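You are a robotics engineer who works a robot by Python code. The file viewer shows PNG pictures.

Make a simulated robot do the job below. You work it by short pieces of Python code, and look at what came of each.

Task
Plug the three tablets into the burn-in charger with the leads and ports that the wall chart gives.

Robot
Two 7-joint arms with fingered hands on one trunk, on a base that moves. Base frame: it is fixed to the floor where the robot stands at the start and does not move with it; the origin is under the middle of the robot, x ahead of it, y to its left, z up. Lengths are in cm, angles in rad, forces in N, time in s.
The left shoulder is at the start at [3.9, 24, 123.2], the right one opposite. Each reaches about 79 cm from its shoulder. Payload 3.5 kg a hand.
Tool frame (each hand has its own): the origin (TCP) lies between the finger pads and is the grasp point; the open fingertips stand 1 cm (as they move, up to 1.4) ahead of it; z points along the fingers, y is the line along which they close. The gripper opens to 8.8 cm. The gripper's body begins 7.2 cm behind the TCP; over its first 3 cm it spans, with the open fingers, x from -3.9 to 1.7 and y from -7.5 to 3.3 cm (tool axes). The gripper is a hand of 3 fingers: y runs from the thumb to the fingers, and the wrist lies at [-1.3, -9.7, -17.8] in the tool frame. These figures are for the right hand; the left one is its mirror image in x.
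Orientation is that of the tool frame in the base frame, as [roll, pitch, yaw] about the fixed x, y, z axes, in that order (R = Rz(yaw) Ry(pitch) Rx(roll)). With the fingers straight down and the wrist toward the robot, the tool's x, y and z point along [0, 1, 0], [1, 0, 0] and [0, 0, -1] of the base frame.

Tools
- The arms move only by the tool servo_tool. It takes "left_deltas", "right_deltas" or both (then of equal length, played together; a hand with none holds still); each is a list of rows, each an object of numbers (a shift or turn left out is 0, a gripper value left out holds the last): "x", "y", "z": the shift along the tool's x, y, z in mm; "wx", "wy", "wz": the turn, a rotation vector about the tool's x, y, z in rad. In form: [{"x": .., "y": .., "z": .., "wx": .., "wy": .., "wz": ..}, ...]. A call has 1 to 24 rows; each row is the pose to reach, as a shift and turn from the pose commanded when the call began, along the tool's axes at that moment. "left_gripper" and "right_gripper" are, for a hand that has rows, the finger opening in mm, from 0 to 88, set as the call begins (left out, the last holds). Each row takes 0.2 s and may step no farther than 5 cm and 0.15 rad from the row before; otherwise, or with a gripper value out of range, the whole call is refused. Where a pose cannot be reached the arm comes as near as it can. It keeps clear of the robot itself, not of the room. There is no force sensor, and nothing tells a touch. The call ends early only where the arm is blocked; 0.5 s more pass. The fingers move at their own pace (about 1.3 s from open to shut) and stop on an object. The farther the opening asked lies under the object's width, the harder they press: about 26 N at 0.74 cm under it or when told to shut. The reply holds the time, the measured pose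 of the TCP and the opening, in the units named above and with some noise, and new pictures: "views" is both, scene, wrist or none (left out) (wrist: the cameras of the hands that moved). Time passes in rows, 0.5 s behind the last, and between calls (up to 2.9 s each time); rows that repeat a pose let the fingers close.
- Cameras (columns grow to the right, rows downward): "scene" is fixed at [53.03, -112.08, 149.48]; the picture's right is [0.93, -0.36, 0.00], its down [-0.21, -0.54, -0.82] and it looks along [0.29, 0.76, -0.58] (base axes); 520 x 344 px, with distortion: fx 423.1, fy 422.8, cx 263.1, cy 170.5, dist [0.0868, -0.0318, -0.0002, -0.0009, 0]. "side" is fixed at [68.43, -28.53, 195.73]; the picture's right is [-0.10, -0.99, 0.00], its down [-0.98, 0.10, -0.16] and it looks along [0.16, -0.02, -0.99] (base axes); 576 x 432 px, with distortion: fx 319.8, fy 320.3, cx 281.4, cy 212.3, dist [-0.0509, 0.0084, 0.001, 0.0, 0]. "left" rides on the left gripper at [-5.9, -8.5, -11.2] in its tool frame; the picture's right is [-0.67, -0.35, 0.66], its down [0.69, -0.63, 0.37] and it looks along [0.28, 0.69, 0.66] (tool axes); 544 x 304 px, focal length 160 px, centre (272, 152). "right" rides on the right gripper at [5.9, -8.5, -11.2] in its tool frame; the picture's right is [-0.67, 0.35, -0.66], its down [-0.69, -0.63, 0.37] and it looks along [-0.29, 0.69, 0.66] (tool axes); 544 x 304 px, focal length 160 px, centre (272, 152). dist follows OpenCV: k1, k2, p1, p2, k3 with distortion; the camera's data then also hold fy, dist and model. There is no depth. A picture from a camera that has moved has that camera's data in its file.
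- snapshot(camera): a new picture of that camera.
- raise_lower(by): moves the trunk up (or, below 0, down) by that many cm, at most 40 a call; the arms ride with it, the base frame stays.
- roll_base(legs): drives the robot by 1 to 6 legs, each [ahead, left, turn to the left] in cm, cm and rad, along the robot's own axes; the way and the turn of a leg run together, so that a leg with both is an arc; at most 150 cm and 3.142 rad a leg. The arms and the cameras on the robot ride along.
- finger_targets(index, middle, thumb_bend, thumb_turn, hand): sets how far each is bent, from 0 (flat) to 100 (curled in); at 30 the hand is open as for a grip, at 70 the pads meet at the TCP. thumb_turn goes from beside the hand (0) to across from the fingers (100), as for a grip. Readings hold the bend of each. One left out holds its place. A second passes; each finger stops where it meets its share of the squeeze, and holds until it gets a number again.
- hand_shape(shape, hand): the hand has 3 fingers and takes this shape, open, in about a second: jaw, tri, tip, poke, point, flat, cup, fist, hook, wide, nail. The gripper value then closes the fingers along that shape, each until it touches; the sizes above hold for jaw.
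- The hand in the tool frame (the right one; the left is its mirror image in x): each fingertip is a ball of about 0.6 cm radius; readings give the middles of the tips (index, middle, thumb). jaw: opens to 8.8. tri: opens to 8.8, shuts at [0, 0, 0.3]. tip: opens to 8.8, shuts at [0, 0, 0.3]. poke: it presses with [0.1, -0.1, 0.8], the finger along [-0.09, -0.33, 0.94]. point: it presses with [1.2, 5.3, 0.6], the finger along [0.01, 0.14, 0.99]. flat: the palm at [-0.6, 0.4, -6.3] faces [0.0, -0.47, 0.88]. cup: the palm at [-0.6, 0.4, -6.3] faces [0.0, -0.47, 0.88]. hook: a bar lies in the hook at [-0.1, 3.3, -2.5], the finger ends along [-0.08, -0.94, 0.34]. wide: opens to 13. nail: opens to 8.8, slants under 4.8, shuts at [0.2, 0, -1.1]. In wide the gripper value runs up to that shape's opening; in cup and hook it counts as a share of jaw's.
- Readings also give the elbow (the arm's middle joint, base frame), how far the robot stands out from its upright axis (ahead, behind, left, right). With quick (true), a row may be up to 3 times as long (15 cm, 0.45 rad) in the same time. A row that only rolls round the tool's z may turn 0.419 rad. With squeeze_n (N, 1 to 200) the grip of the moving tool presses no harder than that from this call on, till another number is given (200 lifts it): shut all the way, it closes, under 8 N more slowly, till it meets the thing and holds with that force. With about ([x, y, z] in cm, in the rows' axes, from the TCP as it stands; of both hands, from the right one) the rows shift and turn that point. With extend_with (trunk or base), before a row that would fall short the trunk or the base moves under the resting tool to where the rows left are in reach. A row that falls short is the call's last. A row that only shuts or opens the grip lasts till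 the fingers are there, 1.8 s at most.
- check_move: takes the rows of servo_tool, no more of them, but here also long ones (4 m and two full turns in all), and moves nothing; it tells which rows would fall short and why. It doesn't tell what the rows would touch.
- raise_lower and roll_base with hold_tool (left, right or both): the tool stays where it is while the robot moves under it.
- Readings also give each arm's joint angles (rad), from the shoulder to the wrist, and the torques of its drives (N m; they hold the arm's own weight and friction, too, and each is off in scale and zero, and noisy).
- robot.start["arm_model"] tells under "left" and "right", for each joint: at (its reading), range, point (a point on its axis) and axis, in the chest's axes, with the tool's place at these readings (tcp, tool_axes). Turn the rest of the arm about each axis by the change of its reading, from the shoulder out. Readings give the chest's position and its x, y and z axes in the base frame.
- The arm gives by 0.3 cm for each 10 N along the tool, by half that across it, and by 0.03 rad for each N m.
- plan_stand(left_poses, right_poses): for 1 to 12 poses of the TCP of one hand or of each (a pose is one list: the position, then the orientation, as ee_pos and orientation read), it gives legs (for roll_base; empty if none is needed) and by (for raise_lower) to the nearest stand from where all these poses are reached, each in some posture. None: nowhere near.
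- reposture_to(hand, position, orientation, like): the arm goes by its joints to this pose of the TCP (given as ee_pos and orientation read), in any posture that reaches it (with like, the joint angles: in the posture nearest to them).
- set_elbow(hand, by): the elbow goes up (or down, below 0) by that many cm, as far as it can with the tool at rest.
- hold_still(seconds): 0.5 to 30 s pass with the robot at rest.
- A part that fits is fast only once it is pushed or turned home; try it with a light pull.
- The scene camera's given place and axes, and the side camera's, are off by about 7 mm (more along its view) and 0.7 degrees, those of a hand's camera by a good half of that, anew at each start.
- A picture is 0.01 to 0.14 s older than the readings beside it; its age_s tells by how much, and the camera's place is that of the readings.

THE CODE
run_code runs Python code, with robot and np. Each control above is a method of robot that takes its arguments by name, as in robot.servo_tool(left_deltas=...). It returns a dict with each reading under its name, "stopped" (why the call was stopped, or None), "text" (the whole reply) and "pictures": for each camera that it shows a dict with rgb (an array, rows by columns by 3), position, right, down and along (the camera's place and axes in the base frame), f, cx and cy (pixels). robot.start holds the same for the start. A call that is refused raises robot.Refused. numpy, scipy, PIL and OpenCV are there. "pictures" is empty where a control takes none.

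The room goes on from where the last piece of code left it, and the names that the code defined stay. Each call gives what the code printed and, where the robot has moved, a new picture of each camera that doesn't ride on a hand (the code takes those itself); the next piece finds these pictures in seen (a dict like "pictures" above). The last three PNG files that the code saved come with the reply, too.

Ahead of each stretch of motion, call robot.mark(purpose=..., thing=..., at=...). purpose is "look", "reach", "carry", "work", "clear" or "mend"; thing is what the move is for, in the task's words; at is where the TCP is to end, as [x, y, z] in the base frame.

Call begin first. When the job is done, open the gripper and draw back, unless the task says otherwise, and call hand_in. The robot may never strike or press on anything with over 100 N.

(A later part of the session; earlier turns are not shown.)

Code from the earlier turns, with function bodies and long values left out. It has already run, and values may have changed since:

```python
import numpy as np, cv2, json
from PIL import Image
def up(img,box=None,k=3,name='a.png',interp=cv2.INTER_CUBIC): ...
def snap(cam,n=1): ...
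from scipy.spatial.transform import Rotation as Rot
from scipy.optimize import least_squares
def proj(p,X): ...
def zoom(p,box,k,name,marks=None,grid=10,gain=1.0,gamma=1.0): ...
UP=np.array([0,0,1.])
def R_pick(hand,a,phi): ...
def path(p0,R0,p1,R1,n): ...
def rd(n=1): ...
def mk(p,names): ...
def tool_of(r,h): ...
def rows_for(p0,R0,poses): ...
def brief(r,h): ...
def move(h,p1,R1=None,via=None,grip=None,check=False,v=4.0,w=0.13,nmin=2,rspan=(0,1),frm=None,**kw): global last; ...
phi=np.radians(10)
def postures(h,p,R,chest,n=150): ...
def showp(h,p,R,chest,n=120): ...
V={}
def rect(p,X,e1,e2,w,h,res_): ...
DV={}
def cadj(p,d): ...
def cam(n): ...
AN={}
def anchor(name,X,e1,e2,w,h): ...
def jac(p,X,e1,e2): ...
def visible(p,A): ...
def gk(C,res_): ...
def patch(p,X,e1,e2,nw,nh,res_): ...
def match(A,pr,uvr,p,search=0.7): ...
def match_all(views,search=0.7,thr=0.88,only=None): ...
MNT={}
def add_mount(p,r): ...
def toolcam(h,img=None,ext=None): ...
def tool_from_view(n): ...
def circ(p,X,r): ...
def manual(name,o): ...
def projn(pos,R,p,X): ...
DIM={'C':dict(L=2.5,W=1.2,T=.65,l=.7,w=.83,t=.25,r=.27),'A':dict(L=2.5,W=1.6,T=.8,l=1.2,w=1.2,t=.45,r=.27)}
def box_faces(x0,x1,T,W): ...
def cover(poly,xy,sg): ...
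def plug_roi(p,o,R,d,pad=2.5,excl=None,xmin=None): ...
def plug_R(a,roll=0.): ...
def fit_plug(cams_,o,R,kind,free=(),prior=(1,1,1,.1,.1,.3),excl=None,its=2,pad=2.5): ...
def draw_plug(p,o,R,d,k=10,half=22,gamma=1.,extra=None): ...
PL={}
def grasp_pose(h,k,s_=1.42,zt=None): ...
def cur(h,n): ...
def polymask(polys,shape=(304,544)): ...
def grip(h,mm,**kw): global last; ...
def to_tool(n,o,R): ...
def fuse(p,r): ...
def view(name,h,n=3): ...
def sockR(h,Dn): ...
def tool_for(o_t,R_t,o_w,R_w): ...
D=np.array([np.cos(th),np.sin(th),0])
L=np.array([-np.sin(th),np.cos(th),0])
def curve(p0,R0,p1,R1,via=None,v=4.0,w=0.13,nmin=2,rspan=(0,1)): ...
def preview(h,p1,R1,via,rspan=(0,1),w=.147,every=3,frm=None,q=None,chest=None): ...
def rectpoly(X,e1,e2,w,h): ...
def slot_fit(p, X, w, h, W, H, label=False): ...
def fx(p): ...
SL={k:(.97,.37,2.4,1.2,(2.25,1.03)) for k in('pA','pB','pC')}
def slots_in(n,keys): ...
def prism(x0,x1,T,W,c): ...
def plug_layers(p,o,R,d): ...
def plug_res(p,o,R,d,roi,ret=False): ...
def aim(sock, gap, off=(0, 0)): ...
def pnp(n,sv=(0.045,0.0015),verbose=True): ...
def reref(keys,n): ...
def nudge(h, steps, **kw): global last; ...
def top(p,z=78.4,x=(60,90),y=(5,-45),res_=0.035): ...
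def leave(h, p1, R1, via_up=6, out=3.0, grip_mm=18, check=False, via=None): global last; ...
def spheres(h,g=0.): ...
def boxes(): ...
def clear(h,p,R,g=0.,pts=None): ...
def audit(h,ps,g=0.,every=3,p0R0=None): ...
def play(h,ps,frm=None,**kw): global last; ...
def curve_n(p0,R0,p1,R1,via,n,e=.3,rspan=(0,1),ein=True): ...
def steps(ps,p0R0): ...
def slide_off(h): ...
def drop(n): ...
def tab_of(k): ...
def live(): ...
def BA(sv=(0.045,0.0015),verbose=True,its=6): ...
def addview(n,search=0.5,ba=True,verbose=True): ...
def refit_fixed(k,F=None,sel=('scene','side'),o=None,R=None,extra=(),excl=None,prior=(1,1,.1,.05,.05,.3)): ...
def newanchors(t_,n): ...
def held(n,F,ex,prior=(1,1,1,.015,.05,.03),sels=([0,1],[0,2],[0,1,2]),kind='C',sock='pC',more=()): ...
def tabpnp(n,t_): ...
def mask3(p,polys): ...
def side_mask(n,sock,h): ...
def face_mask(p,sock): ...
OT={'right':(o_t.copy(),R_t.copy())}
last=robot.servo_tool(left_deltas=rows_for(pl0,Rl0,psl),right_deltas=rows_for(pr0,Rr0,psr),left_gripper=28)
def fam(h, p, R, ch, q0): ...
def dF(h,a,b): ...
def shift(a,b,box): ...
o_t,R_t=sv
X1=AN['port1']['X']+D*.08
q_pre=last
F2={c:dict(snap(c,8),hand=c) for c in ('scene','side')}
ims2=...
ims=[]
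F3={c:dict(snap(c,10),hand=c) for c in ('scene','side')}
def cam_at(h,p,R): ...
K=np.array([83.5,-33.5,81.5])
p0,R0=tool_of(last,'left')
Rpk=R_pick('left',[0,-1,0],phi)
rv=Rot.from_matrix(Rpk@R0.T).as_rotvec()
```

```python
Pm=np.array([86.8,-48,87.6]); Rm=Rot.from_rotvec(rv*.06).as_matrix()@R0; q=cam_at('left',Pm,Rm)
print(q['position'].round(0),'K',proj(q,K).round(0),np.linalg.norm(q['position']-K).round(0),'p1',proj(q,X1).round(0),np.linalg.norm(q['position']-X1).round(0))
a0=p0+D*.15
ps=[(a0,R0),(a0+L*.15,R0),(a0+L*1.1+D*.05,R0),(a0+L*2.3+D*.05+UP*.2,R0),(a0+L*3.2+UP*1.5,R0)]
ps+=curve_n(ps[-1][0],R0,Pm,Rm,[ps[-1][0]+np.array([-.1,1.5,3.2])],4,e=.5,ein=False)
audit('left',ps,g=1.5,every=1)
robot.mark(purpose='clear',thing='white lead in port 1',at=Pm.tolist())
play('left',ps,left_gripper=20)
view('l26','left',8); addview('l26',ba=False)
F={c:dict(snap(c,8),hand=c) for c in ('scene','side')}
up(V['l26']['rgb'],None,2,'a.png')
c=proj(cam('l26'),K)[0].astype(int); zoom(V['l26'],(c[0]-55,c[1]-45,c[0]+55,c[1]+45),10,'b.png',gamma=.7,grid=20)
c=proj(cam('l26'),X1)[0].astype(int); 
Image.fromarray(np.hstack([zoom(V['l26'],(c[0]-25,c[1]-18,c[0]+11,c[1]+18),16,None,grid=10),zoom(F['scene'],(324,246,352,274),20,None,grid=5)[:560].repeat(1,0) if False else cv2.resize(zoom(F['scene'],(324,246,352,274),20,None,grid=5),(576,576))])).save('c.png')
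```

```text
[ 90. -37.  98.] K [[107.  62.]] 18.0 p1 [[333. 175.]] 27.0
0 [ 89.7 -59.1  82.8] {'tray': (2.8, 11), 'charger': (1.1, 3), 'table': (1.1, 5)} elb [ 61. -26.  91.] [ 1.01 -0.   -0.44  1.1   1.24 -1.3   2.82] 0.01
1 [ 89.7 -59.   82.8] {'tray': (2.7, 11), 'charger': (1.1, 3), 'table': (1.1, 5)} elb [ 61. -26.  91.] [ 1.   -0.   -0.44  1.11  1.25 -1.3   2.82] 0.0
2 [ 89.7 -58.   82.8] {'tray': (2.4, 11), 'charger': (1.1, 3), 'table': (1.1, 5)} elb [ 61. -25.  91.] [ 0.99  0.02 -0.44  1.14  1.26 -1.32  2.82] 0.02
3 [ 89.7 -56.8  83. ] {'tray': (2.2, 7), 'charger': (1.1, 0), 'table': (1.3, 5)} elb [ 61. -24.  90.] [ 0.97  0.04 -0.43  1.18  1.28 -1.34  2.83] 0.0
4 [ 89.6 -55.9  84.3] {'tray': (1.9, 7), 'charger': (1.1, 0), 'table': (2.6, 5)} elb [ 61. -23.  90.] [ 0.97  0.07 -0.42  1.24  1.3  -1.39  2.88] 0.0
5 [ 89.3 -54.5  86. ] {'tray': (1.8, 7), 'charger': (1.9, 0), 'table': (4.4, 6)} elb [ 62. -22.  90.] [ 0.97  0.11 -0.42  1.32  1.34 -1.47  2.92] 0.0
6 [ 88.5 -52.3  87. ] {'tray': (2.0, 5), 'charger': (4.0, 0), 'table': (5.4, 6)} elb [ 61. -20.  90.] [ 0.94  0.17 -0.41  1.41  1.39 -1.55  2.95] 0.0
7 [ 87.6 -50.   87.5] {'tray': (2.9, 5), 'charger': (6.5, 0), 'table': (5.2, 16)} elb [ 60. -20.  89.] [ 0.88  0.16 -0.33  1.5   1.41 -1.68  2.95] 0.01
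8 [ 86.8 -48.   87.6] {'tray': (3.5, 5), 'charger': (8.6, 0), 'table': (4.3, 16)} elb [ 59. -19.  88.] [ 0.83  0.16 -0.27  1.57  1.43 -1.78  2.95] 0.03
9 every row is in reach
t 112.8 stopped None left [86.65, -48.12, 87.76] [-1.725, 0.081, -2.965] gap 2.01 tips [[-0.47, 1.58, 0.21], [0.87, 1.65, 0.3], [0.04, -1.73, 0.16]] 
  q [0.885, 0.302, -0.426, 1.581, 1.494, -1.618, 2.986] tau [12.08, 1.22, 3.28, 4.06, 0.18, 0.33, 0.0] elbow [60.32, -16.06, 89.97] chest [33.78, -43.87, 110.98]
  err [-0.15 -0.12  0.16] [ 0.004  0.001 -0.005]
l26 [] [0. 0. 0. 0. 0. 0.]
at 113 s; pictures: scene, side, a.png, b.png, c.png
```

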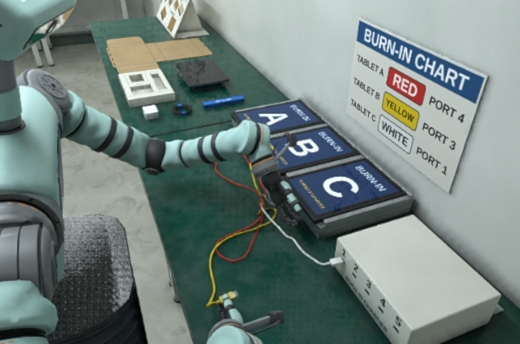

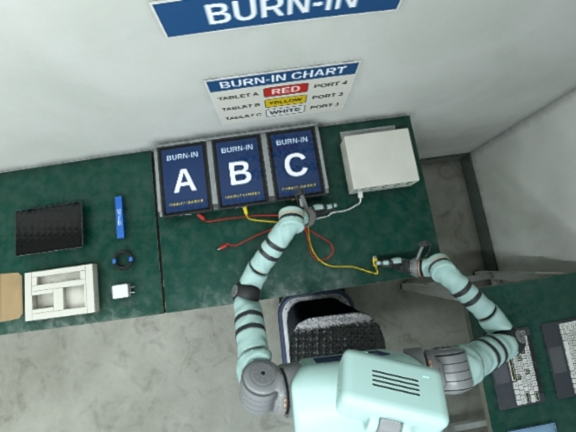

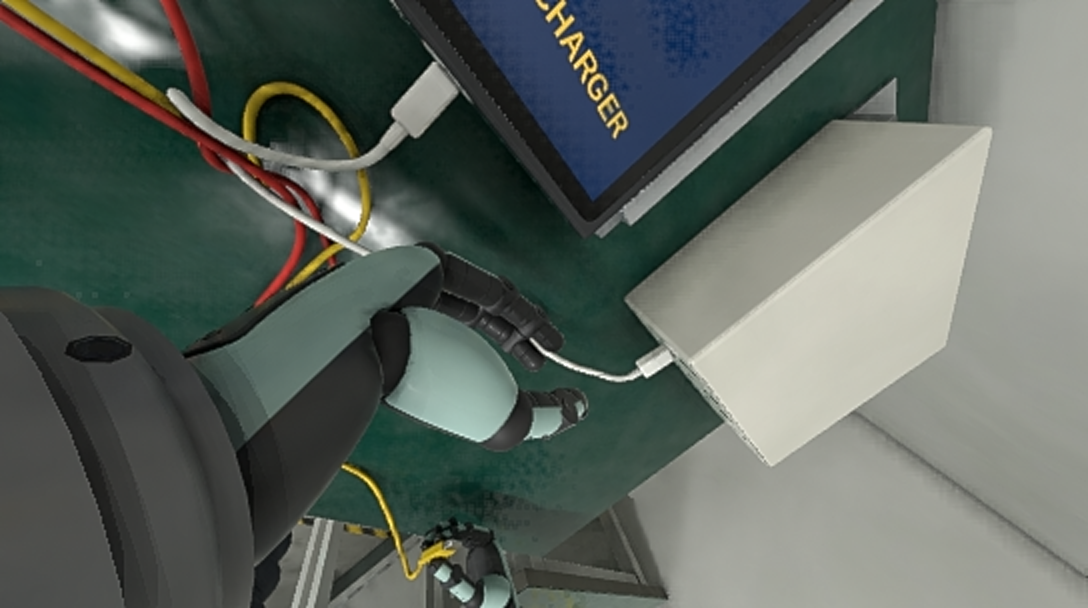

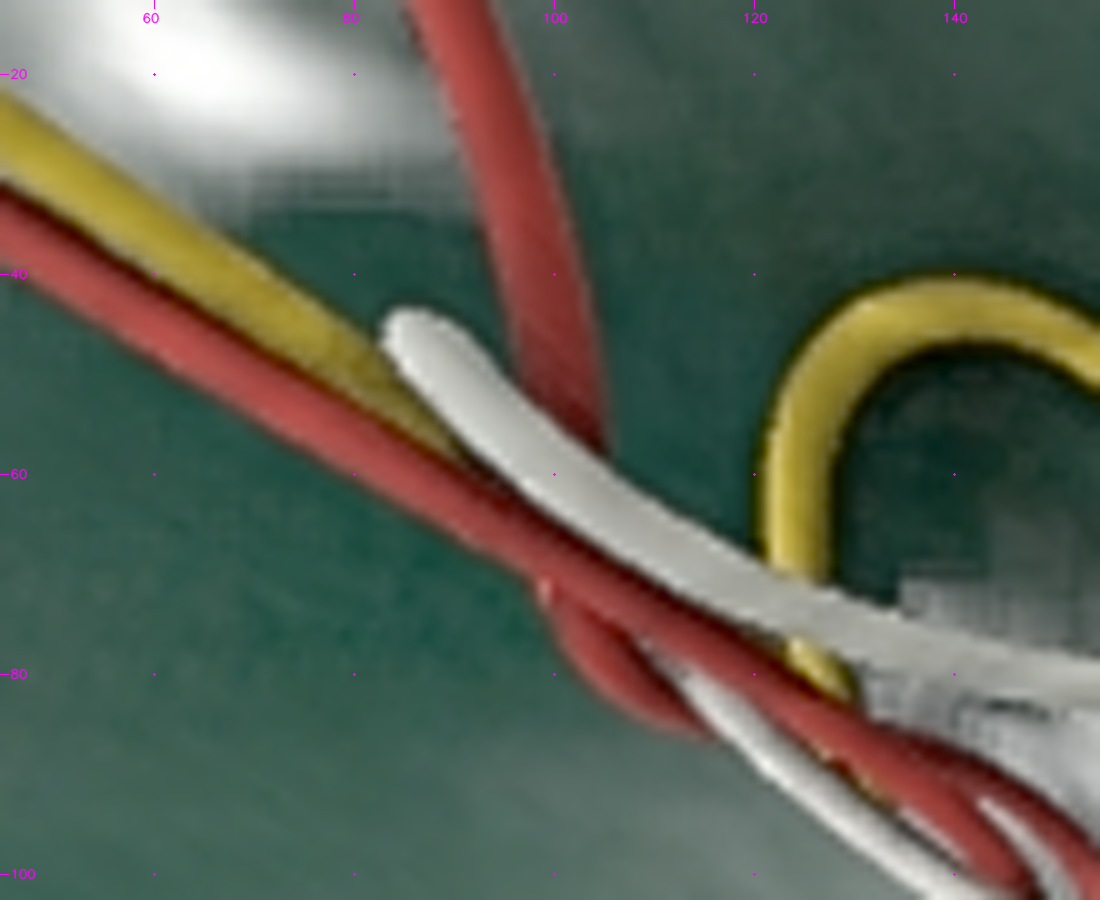

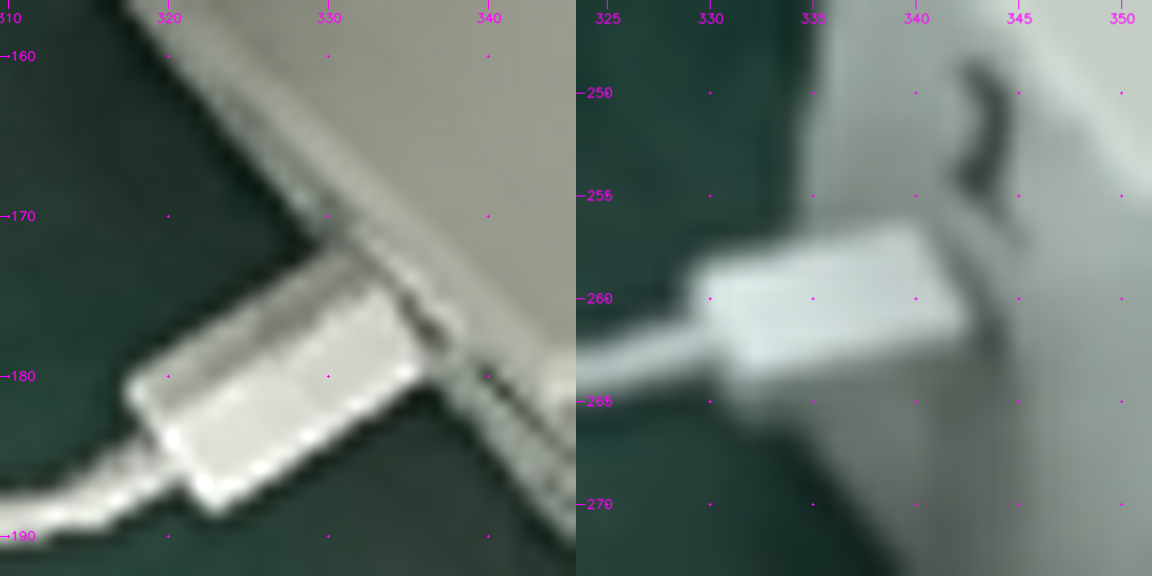

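```python
X1=AN['port1']['X']+D*.04-L*.13
cs=[cam('l26'),fx(F['scene']),fx(F['side'])]
for sel in ([0,1],[0,1,2],[1,2]):
    o2,R2,d,sd,c=fit_plug([cs[i] for i in sel],X1-D*.15,Rot.from_rotvec([0,0,-.1]).as_matrix()@sockR(None,D),'A',prior=(.3,.3,.3,.05,.1,.1),its=3,pad=2)
    e=o2-X1; print(np.array([e@D,e@L,e[2]]).round(2),np.degrees(Rot.from_matrix(R2@sockR(None,D).T).as_rotvec()).round(1),sd.round(3),round(c))
    if len(sel)==3: Image.fromarray(np.hstack([draw_plug(p,o2,R2,d,16,16,gamma=1,extra=[tuple(proj(p,X1)[0])]) for p in cs])).save('a.png')
zoom(V['l26'],(60,20,200,160),8,'b.png',gamma=.65,grid=20)
view('r30','right',8)
Image.fromarray(np.hstack([zoom(F['scene'],(235,150,285,240),10,None,gamma=.7,grid=10),zoom(V['r30'],(95,125,185,215),10,None,gamma=.7,grid=10)])).save('c.png')
```

```text
[-0.21  0.22 -0.07] [-1.1 -0.5 -7.3] [0.016 0.019 0.026 0.02  0.011 0.009] 657
[-0.22  0.2  -0.08] [-0.6 -0.5 -7.3] [0.014 0.019 0.024 0.018 0.011 0.009] 795
[-0.38  0.11  0.03] [ 9.1 -1.5 -8.7] [0.031 0.06  0.049 0.077 0.018 0.024] 268
at 113 s; pictures: a.png, b.png, c.png
```

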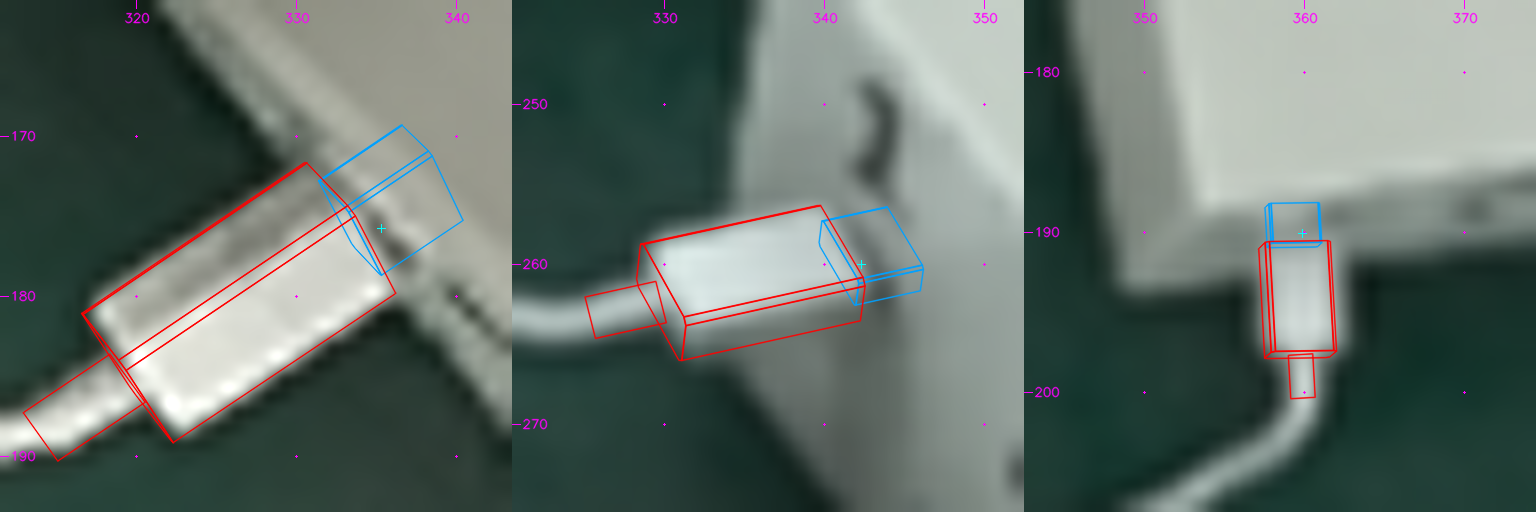

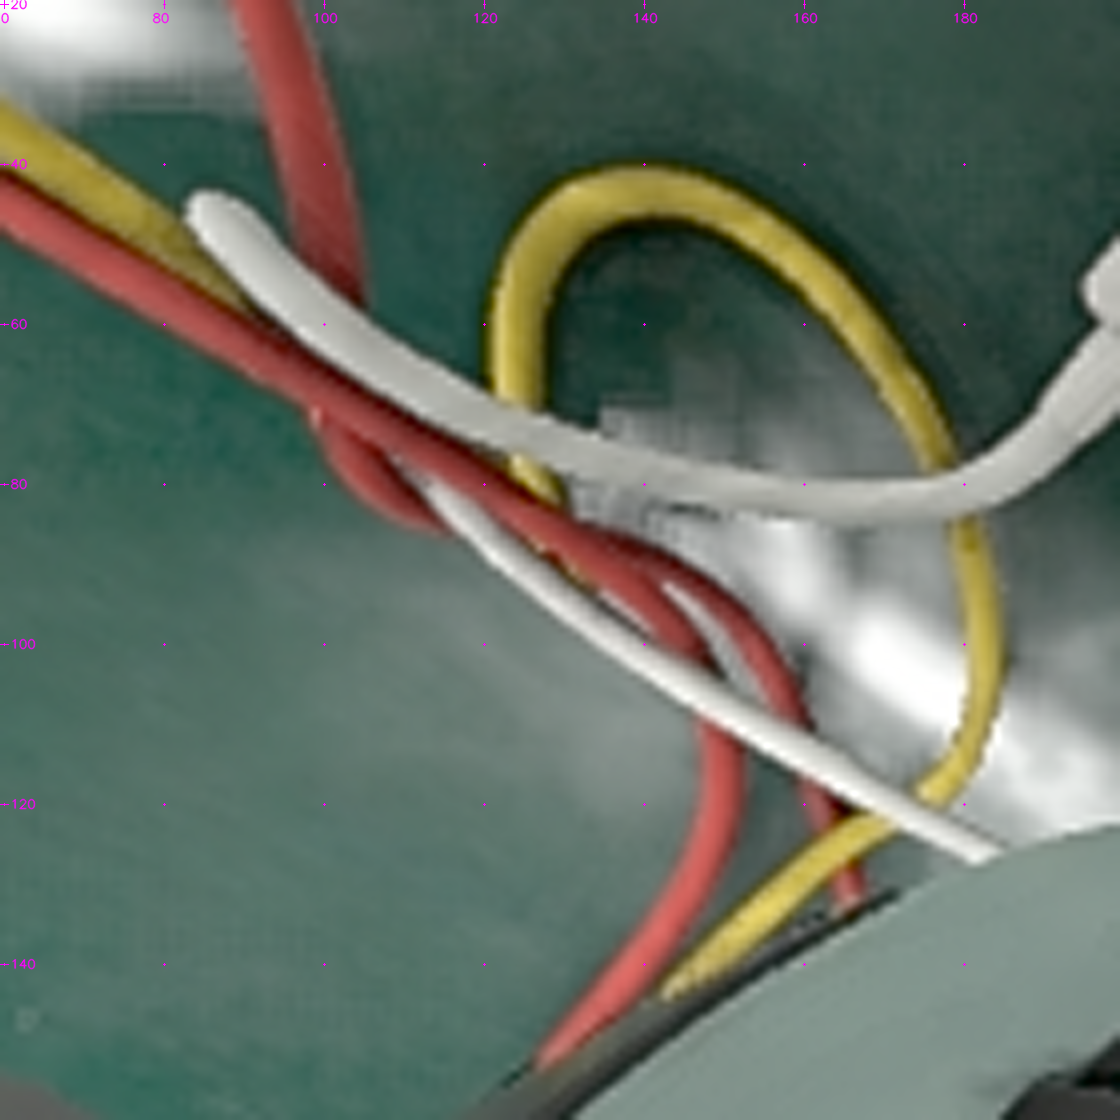

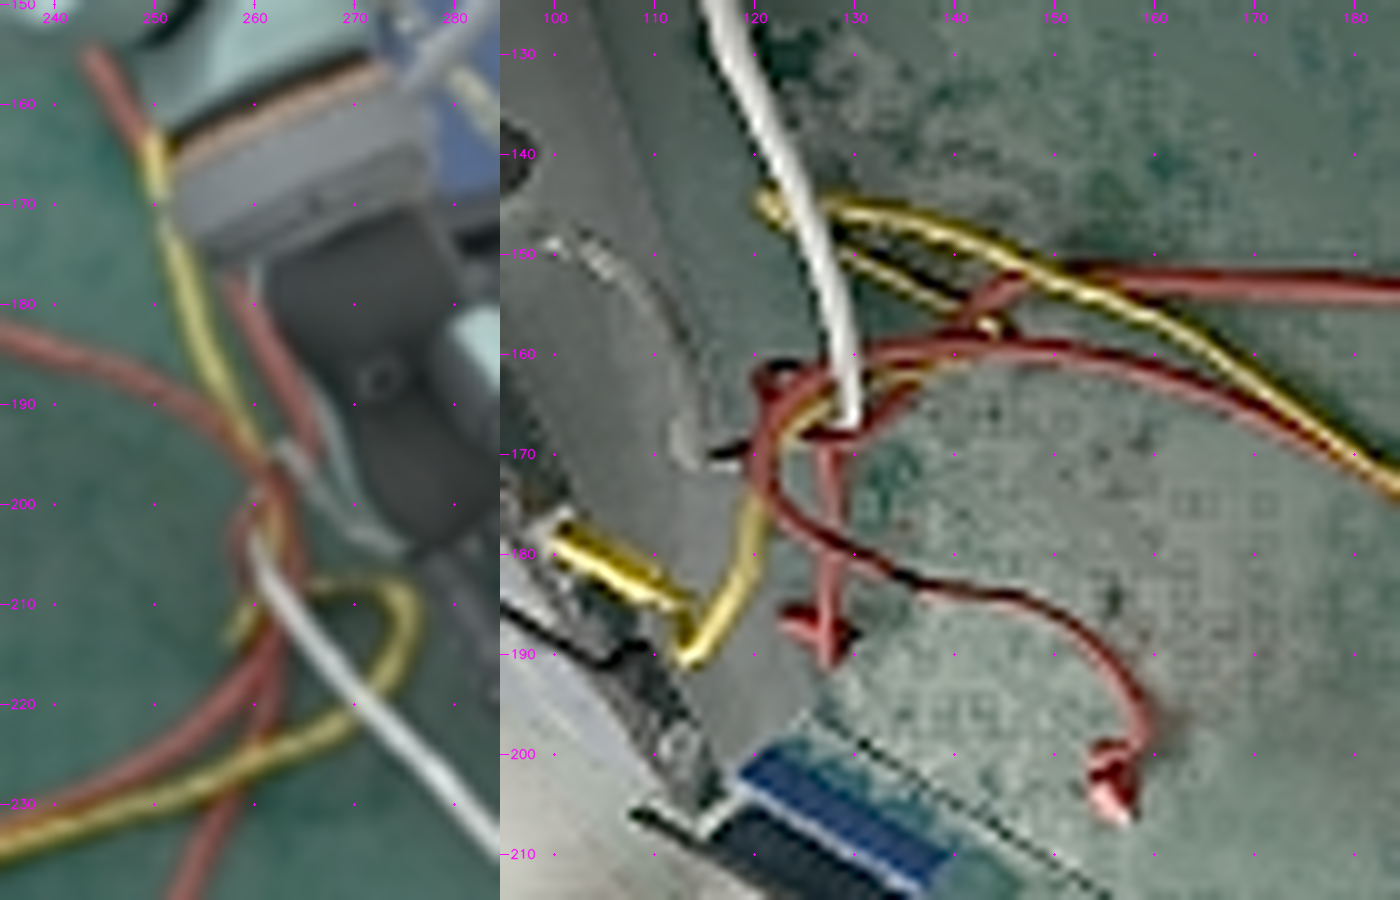

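```python
OT['left']=(o_t.copy(),R_t.copy()); o_t,R_t=OT['right']
# the charger has slid about 1 mm: move its anchors
sh_=D*.04-L*.13
addview('r30',ba=False)
t,Rt=tool_from_view('r30'); o0=t+Rt@o_t; R0_=Rt@R_t
cs=[cam('r30'),fx(F['scene']),fx(F['side']),cam('l26')]
Image.fromarray(np.hstack([draw_plug(p,o0,R0_,DIM['A'],12,18,gamma=.7) for p in cs])).save('a.png')
```

```text
r30 [] [0. 0. 0. 0. 0. 0.]
at 113 s; pictures: a.png
```

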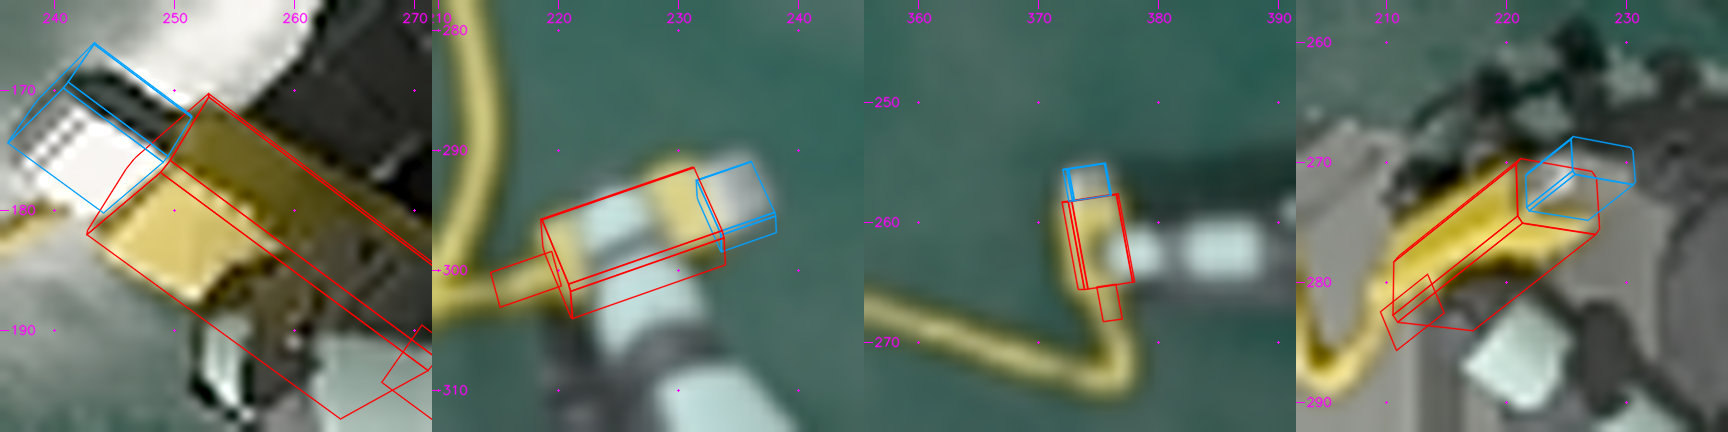

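```python
exR=polymask([[(300,160),(262,165),(256,173),(264,178),(270,183),(258,183.5),(254,186),(251,190),(251,215),(300,215)]])
exS=polymask([[(221.5,294),(226,292),(228,295),(232,303),(236,315),(218,315),(218,304),(223,302)]],(344,520))
exD=polymask([[(375,260),(378,259.5),(392,258),(392,268),(378,266),(375,264.5)]],(432,576))
for sel in ([0,1],[0,3],[0,1,2,3]):
    o2,R2,d,sd,c=fit_plug([cs[i] for i in sel],o0+Rt@np.array([0,.15,.1]),R0_,'A',prior=(.5,.5,.5,.1,.1,.1),excl=[[exR,exS,exD,None][i] for i in sel],its=3,pad=2)
    a,b=to_tool('r30',o2,R2); print(o2.round(2),np.degrees(Rot.from_matrix(R2@sockR(None,D).T).as_rotvec()).round(1),sd.round(3),round(c),a.round(2),np.degrees(Rot.from_matrix(b@R_t.T).as_rotvec()).round(1))
Image.fromarray(np.hstack([draw_plug(p,o2,R2,d,12,18,gamma=.7) for p in cs])).save('a.png')
print(last['right_fingertips'])
o_t,R_t=a,b
p0,R0=tool_from_view('r30')
P,Rq=aim('port3',5.5,(-.13,.3)); print(P.round(2))
ps=curve(p0,R0,P,Rq,[p0+np.array([6,-3,2.5]),P+np.array([-5,0,1.5])],3,.1); audit('right',ps,every=2)
audit('right',ps+[aim('port3',0)],every=100)
q=cam_at('right',P,Rq); print(q['position'].round(1),[proj(q,AN[k]['X']).round(0) for k in ('port1','port2','port3','port4')])
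```

```text
[ 67.34 -60.57  83.66] [ 10.1 -11.6  -4.6] [0.008 0.027 0.038 0.014 0.013 0.014] 1171 [ 1.34 -0.01  0.81] [ 11.7   4.7 -10.1]
[ 67.36 -60.76  83.78] [ 8.6 -9.3 -3.6] [0.006 0.009 0.016 0.012 0.009 0.007] 1625 [ 1.38 -0.13  0.62] [ 9.9  3.7 -8. ]
[ 67.35 -60.73  83.77] [ 8.9 -8.4 -2.7] [0.006 0.008 0.014 0.012 0.007 0.006] 1770 [ 1.37 -0.12  0.65] [10.1  2.8 -7.1]
[[0.49, 0.71, 0.28], [-0.94, 0.86, 0.39], [-0.11, -0.68, 0.13]]
[ 85.39 -69.04  83.21]
1 [ 68.3 -62.4  84.4] {'tray': (25.9, 0), 'charger': (18.2, 15), 'table': (3.0, 7)} elb [ 40. -95.  97.] [ 0.11  1.13 -0.24  2.13  2.1  -1.16  2.42] 0.0
3 [ 72.3 -64.5  85. ] {'tray': (23.8, 0), 'charger': (14.4, 15), 'table': (3.7, 5)} elb [ 44. -95.  97.] [ 0.27  1.15 -0.29  1.97  2.21 -1.27  2.42] 0.0
5 [ 77.3 -66.8  84.8] {'tray': (22.0, 0), 'charger': (9.8, 15), 'table': (3.6, 5)} elb [ 48. -93.  98.] [ 0.46  1.13 -0.37  1.75  2.31 -1.42  2.42] 0.0
7 [ 81.7 -68.4  84.1] {'tray': (21.1, 0), 'charger': (6.0, 15), 'table': (3.0, 5)} elb [ 52. -92.  98.] [ 0.64  1.07 -0.46  1.51  2.37 -1.56  2.41] 0.0
9 [ 84.6 -69.   83.4] {'tray': (20.5, 2), 'charger': (3.9, 15), 'table': (2.4, 5)} elb [ 55. -90.  98.] [ 0.75  1.01 -0.51  1.33  2.38 -1.65  2.4 ] 0.0
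10 [ 85.4 -69.   83.2] {'tray': (20.2, 2), 'charger': (3.5, 15), 'table': (2.2, 5)} elb [ 56. -89.  98.] [ 0.79  0.99 -0.53  1.28  2.38 -1.67  2.4 ] 0.0
11 every row is in reach
11 [ 90.9 -68.7  82.9] {'tray': (19.0, 2), 'charger': (0.4, 12), 'table': (1.9, 5)} elb [ 61. -85.  99.] [ 0.99  0.84 -0.58  0.91  2.38 -1.78  2.31] 0.0
12 every row is in reach
[ 91.6 -79.3  92.7] [array([[173., 185.]]), array([[184., 167.]]), array([[199., 141.]]), array([[220., 104.]])]
at 113 s; pictures: scene, side, a.png
```

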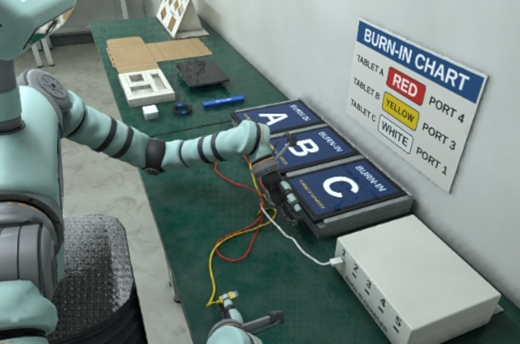

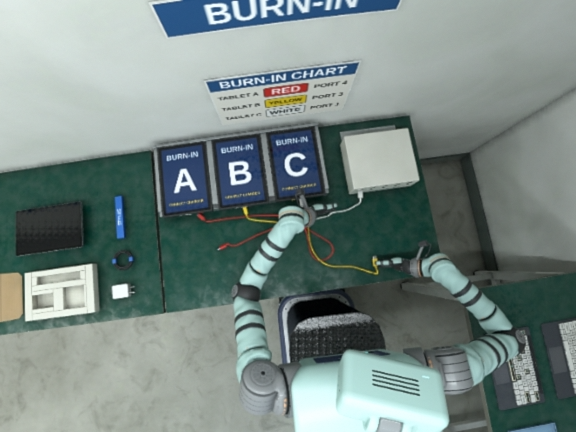

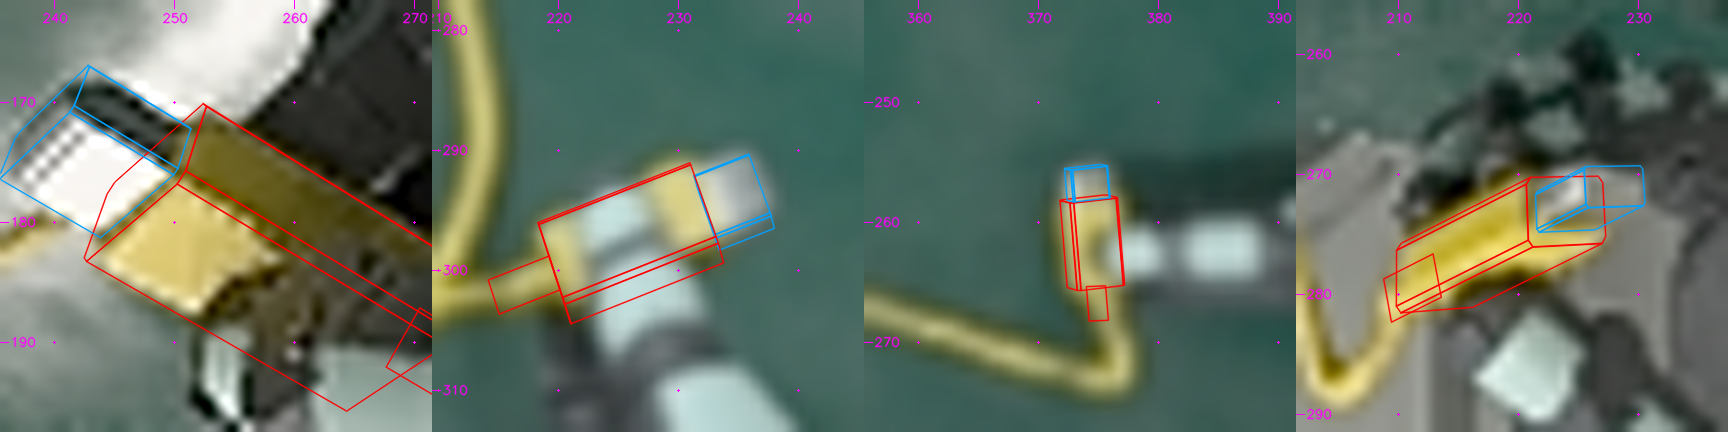

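```python
P,Rq=aim('port3',8.0,(-.13,.3))
ps=curve(p0,R0,P,Rq,[p0+np.array([6,-3,2.0]),P+np.array([-5,0,1.0])],3,.1)
robot.mark(purpose='carry',thing='yellow lead to port 3',at=aim('port3',0)[0].tolist())
play('right',ps,frm=(p0,R0))
view('r31','right',8); view('l27','left',8)
F={c:dict(snap(c,8),hand=c) for c in ('scene','side')}
up(V['r31']['rgb'],None,2,'a.png')
zoom(cam('r31'),(110,40,230,215),6,'b.png',marks=[tuple(proj(cam('r31'),AN[k]['X'])[0]) for k in AN if k.startswith(('port','dig'))],gamma=.9,grid=20)
up(V['l27']['rgb'],None,2,'c.png')
```

```text
t 114.9 stopped None right [82.92, -69.02, 83.29] [-1.743, 0.125, -0.098] gap 0.06 tips [[0.51, 0.72, 0.42], [-0.84, 0.69, 0.33], [-0.11, -0.68, 0.13]] 
  q [0.7, 1.065, -0.508, 1.433, 2.382, -1.613, 2.412] tau [11.7, 10.79, 7.13, 2.19, 0.4, 0.39, 0.09] elbow [53.53, -91.33, 98.54] chest [33.89, -43.78, 111.0]
  err [0.02 0.11 0.08] [ 0.001 -0.002  0.002]
at 115 s; pictures: scene, side, a.png, b.png, c.png
```

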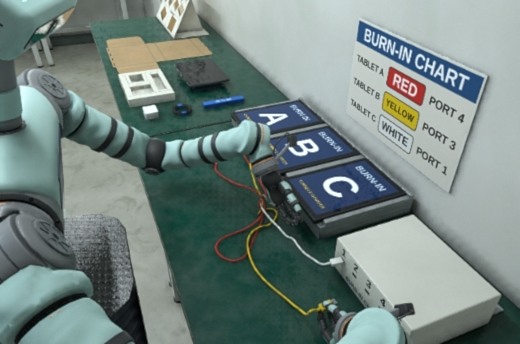

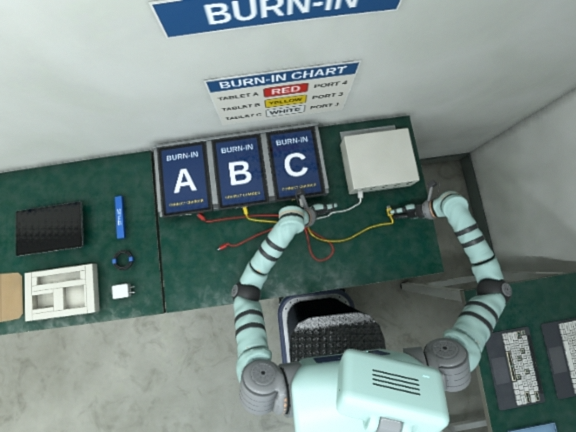

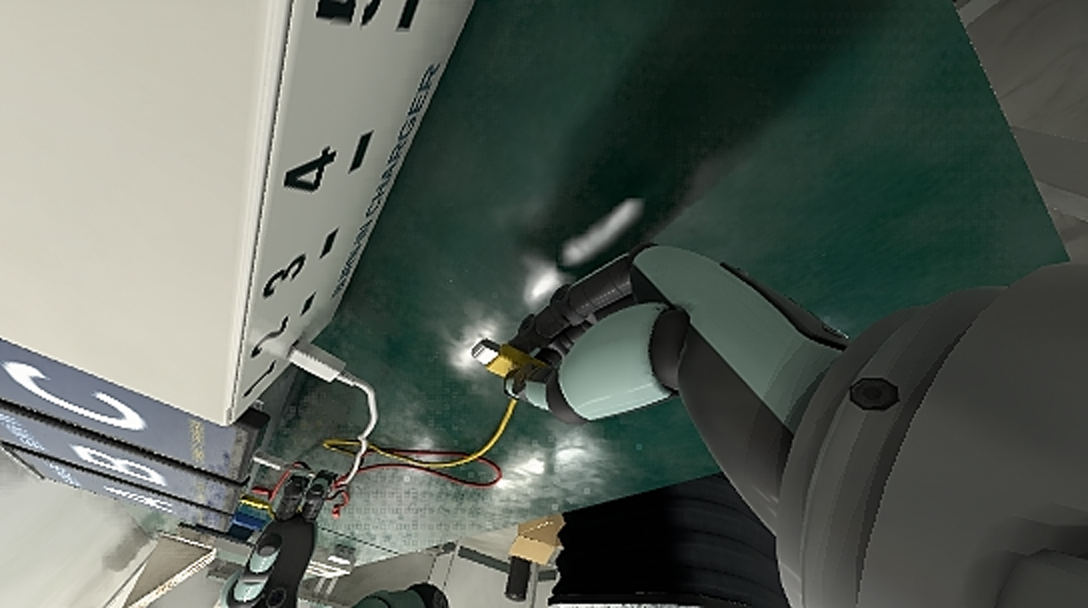

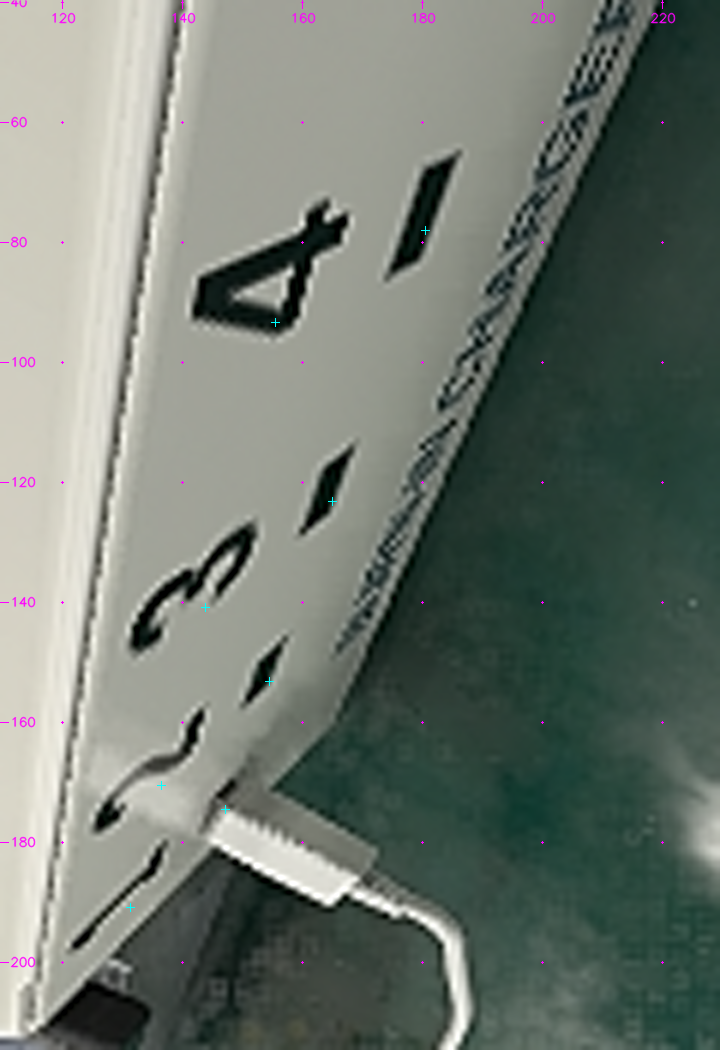

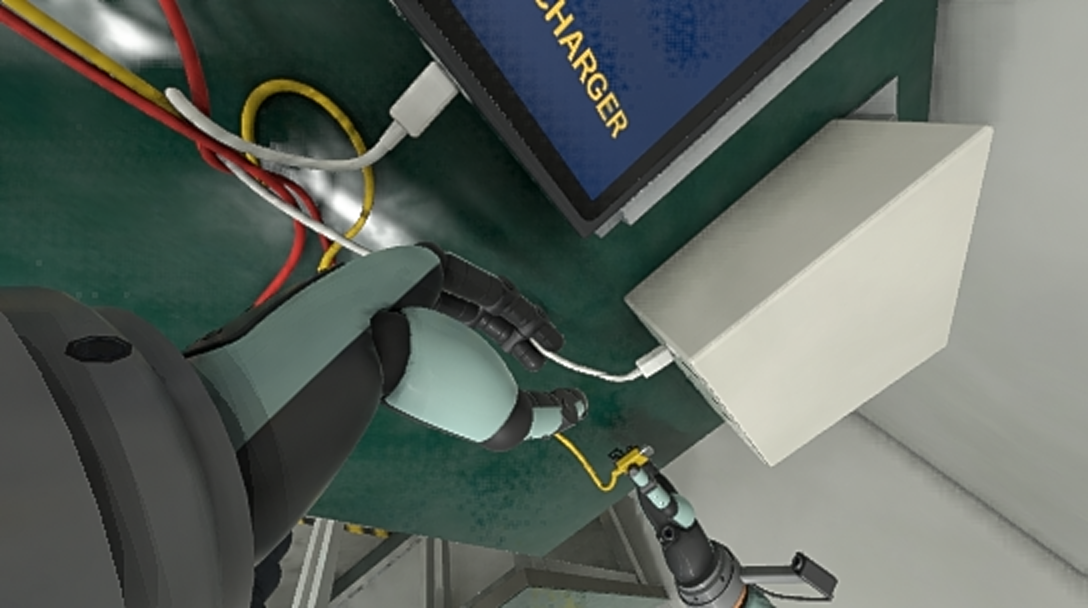

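```python
import copy
AN_bak=copy.deepcopy(AN)
p=cam('r31'); sc=fx(F['scene'])
obs={}
for k in ('port2','port3','port4'):
    uv,Xc,sz=slot_fit(p,AN[k]['X']-L*.14,*SL[k]); e=Xc-AN[k]['X']; obs[k]=uv; print('r31',k,np.round(uv,2),np.array([e@D,e@L,e[2]]).round(2),np.round(sz,2))
osc={}
for k in ('port2','port3'):
    uv,Xc,sz=slot_fit(sc,AN[k]['X']-L*.14,*SL[k]); osc[k]=uv; print('scene',k,np.round(uv-proj(sc,AN[k]['X'])[0],2),np.round(uv-AN[k]['obs']['scene'],2))
print('px/cm scene D',(proj(sc,AN['port3']['X']+D)-proj(sc,AN['port3']['X'])).round(2),'L',(proj(sc,AN['port3']['X']+L)-proj(sc,AN['port3']['X'])).round(2))
def res(v):
    r=[]
    for k in obs: r+=list((proj(p,AN[k]['X']+D*(v[0]+v[2])+L*(v[1]+v[3])+UP*v[4])[0]-obs[k])/.25)
    for k in osc: r+=list((proj(sc,AN[k]['X']+D*v[0]+L*v[1])[0]-proj(sc,AN[k]['X'])[0]-(osc[k]-AN[k]['obs']['scene']))/.15)
    return np.r_[r,v[2:]/.05]
r=least_squares(res,np.zeros(5)); print(r.x.round(3),res(r.x).round(1))
sh_=D*r.x[0]+L*r.x[1]; dcam=-(D*r.x[2]+L*r.x[3]+UP*r.x[4])
print(DV.get('r31'))
o2,R2,d,sd,c=fit_plug([cam('l27'),p,sc],X1-D*.2+L*.1,Rot.from_rotvec([0,0,-.12]).as_matrix()@sockR(None,D),'A',prior=(.3,.3,.3,.05,.1,.1),its=3,pad=2)
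e=o2-AN['port1']['X']-sh_; print('white',np.array([e@D,e@L,e[2]]).round(2),np.degrees(Rot.from_matrix(R2@sockR(None,D).T).as_rotvec()).round(1))
Image.fromarray(np.hstack([draw_plug(p,o2,R2,d,20,18),zoom(p,(135,160,171,196),20,None,grid=0)])).save('a.png')
```

```text
r31 port2 [153.51 151.76] [ 0.   -0.53  0.26] [1.28 0.57]
r31 port3 [164.01 121.37] [ 0.   -0.37  0.23] [1.31 0.57]
r31 port4 [179.86  75.64] [-0.   -0.23  0.18] [1.34 0.58]
scene port2 [0.22 0.18] [0.35 0.21]
scene port3 [0.42 0.38] [0.52 0.4 ]
px/cm scene D [[ 4.32 -1.58]] L [[-2.97 -3.84]]
[ 0.046 -0.097  0.042 -0.007 -0.008] [ 1.   0.6  0.4  0.4 -0.8 -0.5  0.7  0.5 -0.2 -0.7  0.8 -0.1 -0.2]
None
white [-0.1   0.19 -0.05] [-0.4 -1.4 -7. ]
at 115 s; pictures: a.png
```

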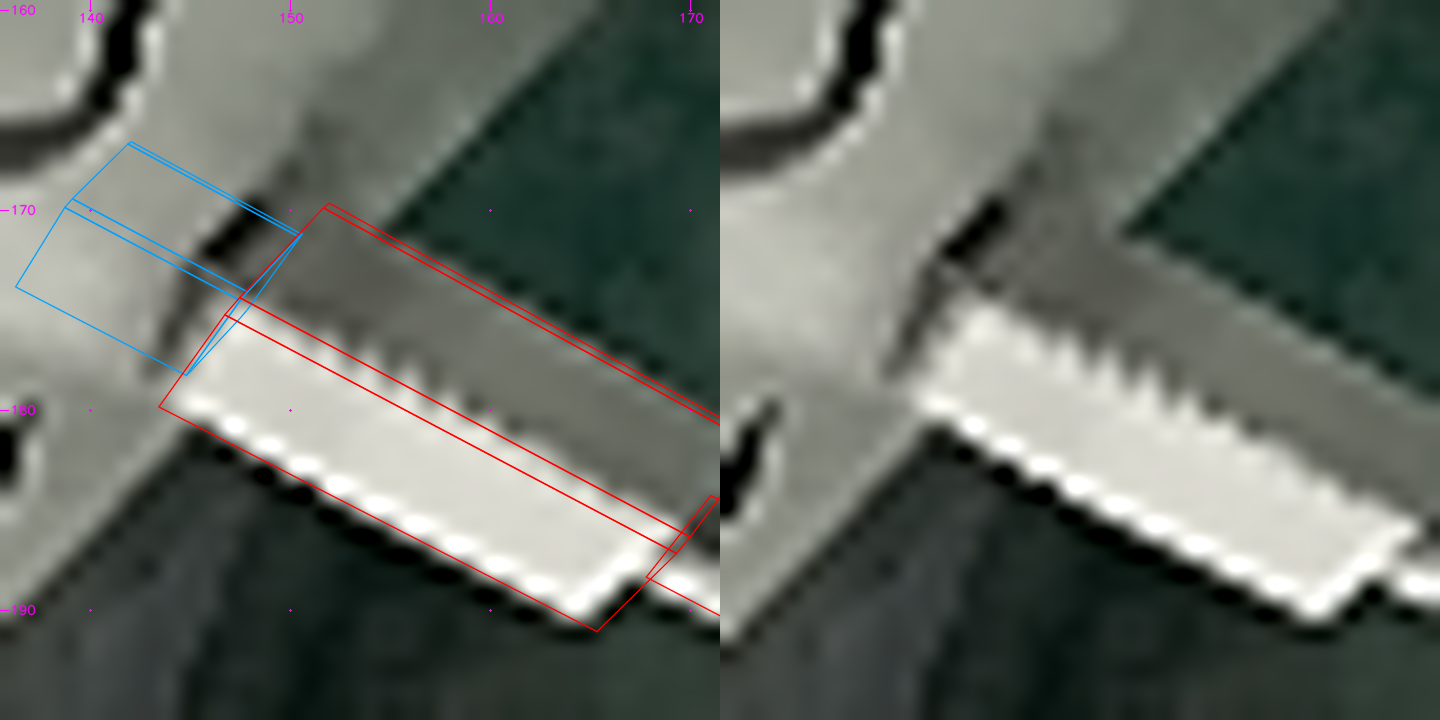

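```python
for k in AN:
    if k.startswith(('port','dig','txt')):
        AN[k]['X']=AN[k]['X']+sh_; AN[k]['obs_old']=AN[k]['obs']; AN[k]['obs']={}
DV['r31']=np.zeros(6)
t,Rt=tool_from_view('r31'); print(t.round(2),tool_of(last,'right')[0])
cs=[cam('r31'),fx(F['scene']),fx(F['side']),cam('l27')]
o0=t+Rt@o_t; R0_=Rt@R_t
def fmask(p,t,Rt,h,tips,shape):
    # thumb silhouette as seen by another camera
    m=np.zeros(shape,np.uint8); th=np.array(tips[2])
    for c_,r_ in ((th,.62),(th+[0,-.5,-.6],.7),(th+[0,-1.1,-1.2],.8),(th+[0,-1.7,-2.],.9)):
        Xw=t+Rt@c_; uv=proj(p,Xw)[0]; rr=np.linalg.norm(proj(p,Xw+np.array(p['right'])*r_)[0]-uv)
        cv2.circle(m,tuple(np.round(uv*16).astype(int)),int(rr*16),1,-1,shift=4)
    return m>0
ex=[exR]+[fmask(p,t,Rt,'right',last['right_fingertips'],p['rgb'].shape[:2]) for p in cs[1:]]
for sel in ([0,1],[0,2],[0,3],[0,1,2,3]):
    o2,R2,d,sd,c=fit_plug([cs[i] for i in sel],o0,R0_,'A',prior=(.5,.5,.5,.1,.1,.1),excl=[ex[i] for i in sel],its=3,pad=2)
    a,b=to_tool('r31',o2,R2); print(sel,o2.round(2),np.degrees(Rot.from_matrix(R2@sockR(None,D).T).as_rotvec()).round(1),sd.round(3),round(c),a.round(2))
Image.fromarray(np.hstack([draw_plug(p,o2,R2,d,12,18,gamma=.7) for p in cs])).save('a.png')
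# how the two hand cameras agree on the charger
for k in ('port2','port3','port4'): print(k,proj(cs[3],AN[k]['X']).round(1))
zoom(cs[3],(330,165,390,235),14,'b.png',marks=[tuple(proj(cs[3],AN[k]['X'])[0]) for k in AN if k.startswith(('port','dig'))],gamma=1,grid=20)
```

```text
[ 82.92 -69.06  83.29] [ 82.92 -69.02  83.29]
[0, 1] [ 84.33 -68.38  83.09] [ 0.1 -4.6  0.6] [0.017 0.039 0.047 0.013 0.015 0.016] 1069 [ 1.35 -0.1   0.81]
[0, 2] [ 84.38 -68.55  83.23] [-1.  -2.7  1.9] [0.014 0.029 0.036 0.013 0.012 0.013] 1008 [ 1.4  -0.22  0.62]
[0, 3] [ 84.35 -68.47  83.15] [-2.1 -2.   1.7] [0.007 0.01  0.016 0.013 0.009 0.008] 1228 [ 1.38 -0.16  0.71]
[0, 1, 2, 3] [ 84.36 -68.5   83.17] [-3.1 -1.6  2.4] [0.007 0.01  0.014 0.012 0.007 0.006] 1478 [ 1.38 -0.17  0.69]
port2 [[345.3 188.1]]
port3 [[353.6 198.4]]
port4 [[360.7 207.1]]
at 115 s; pictures: a.png, b.png
```

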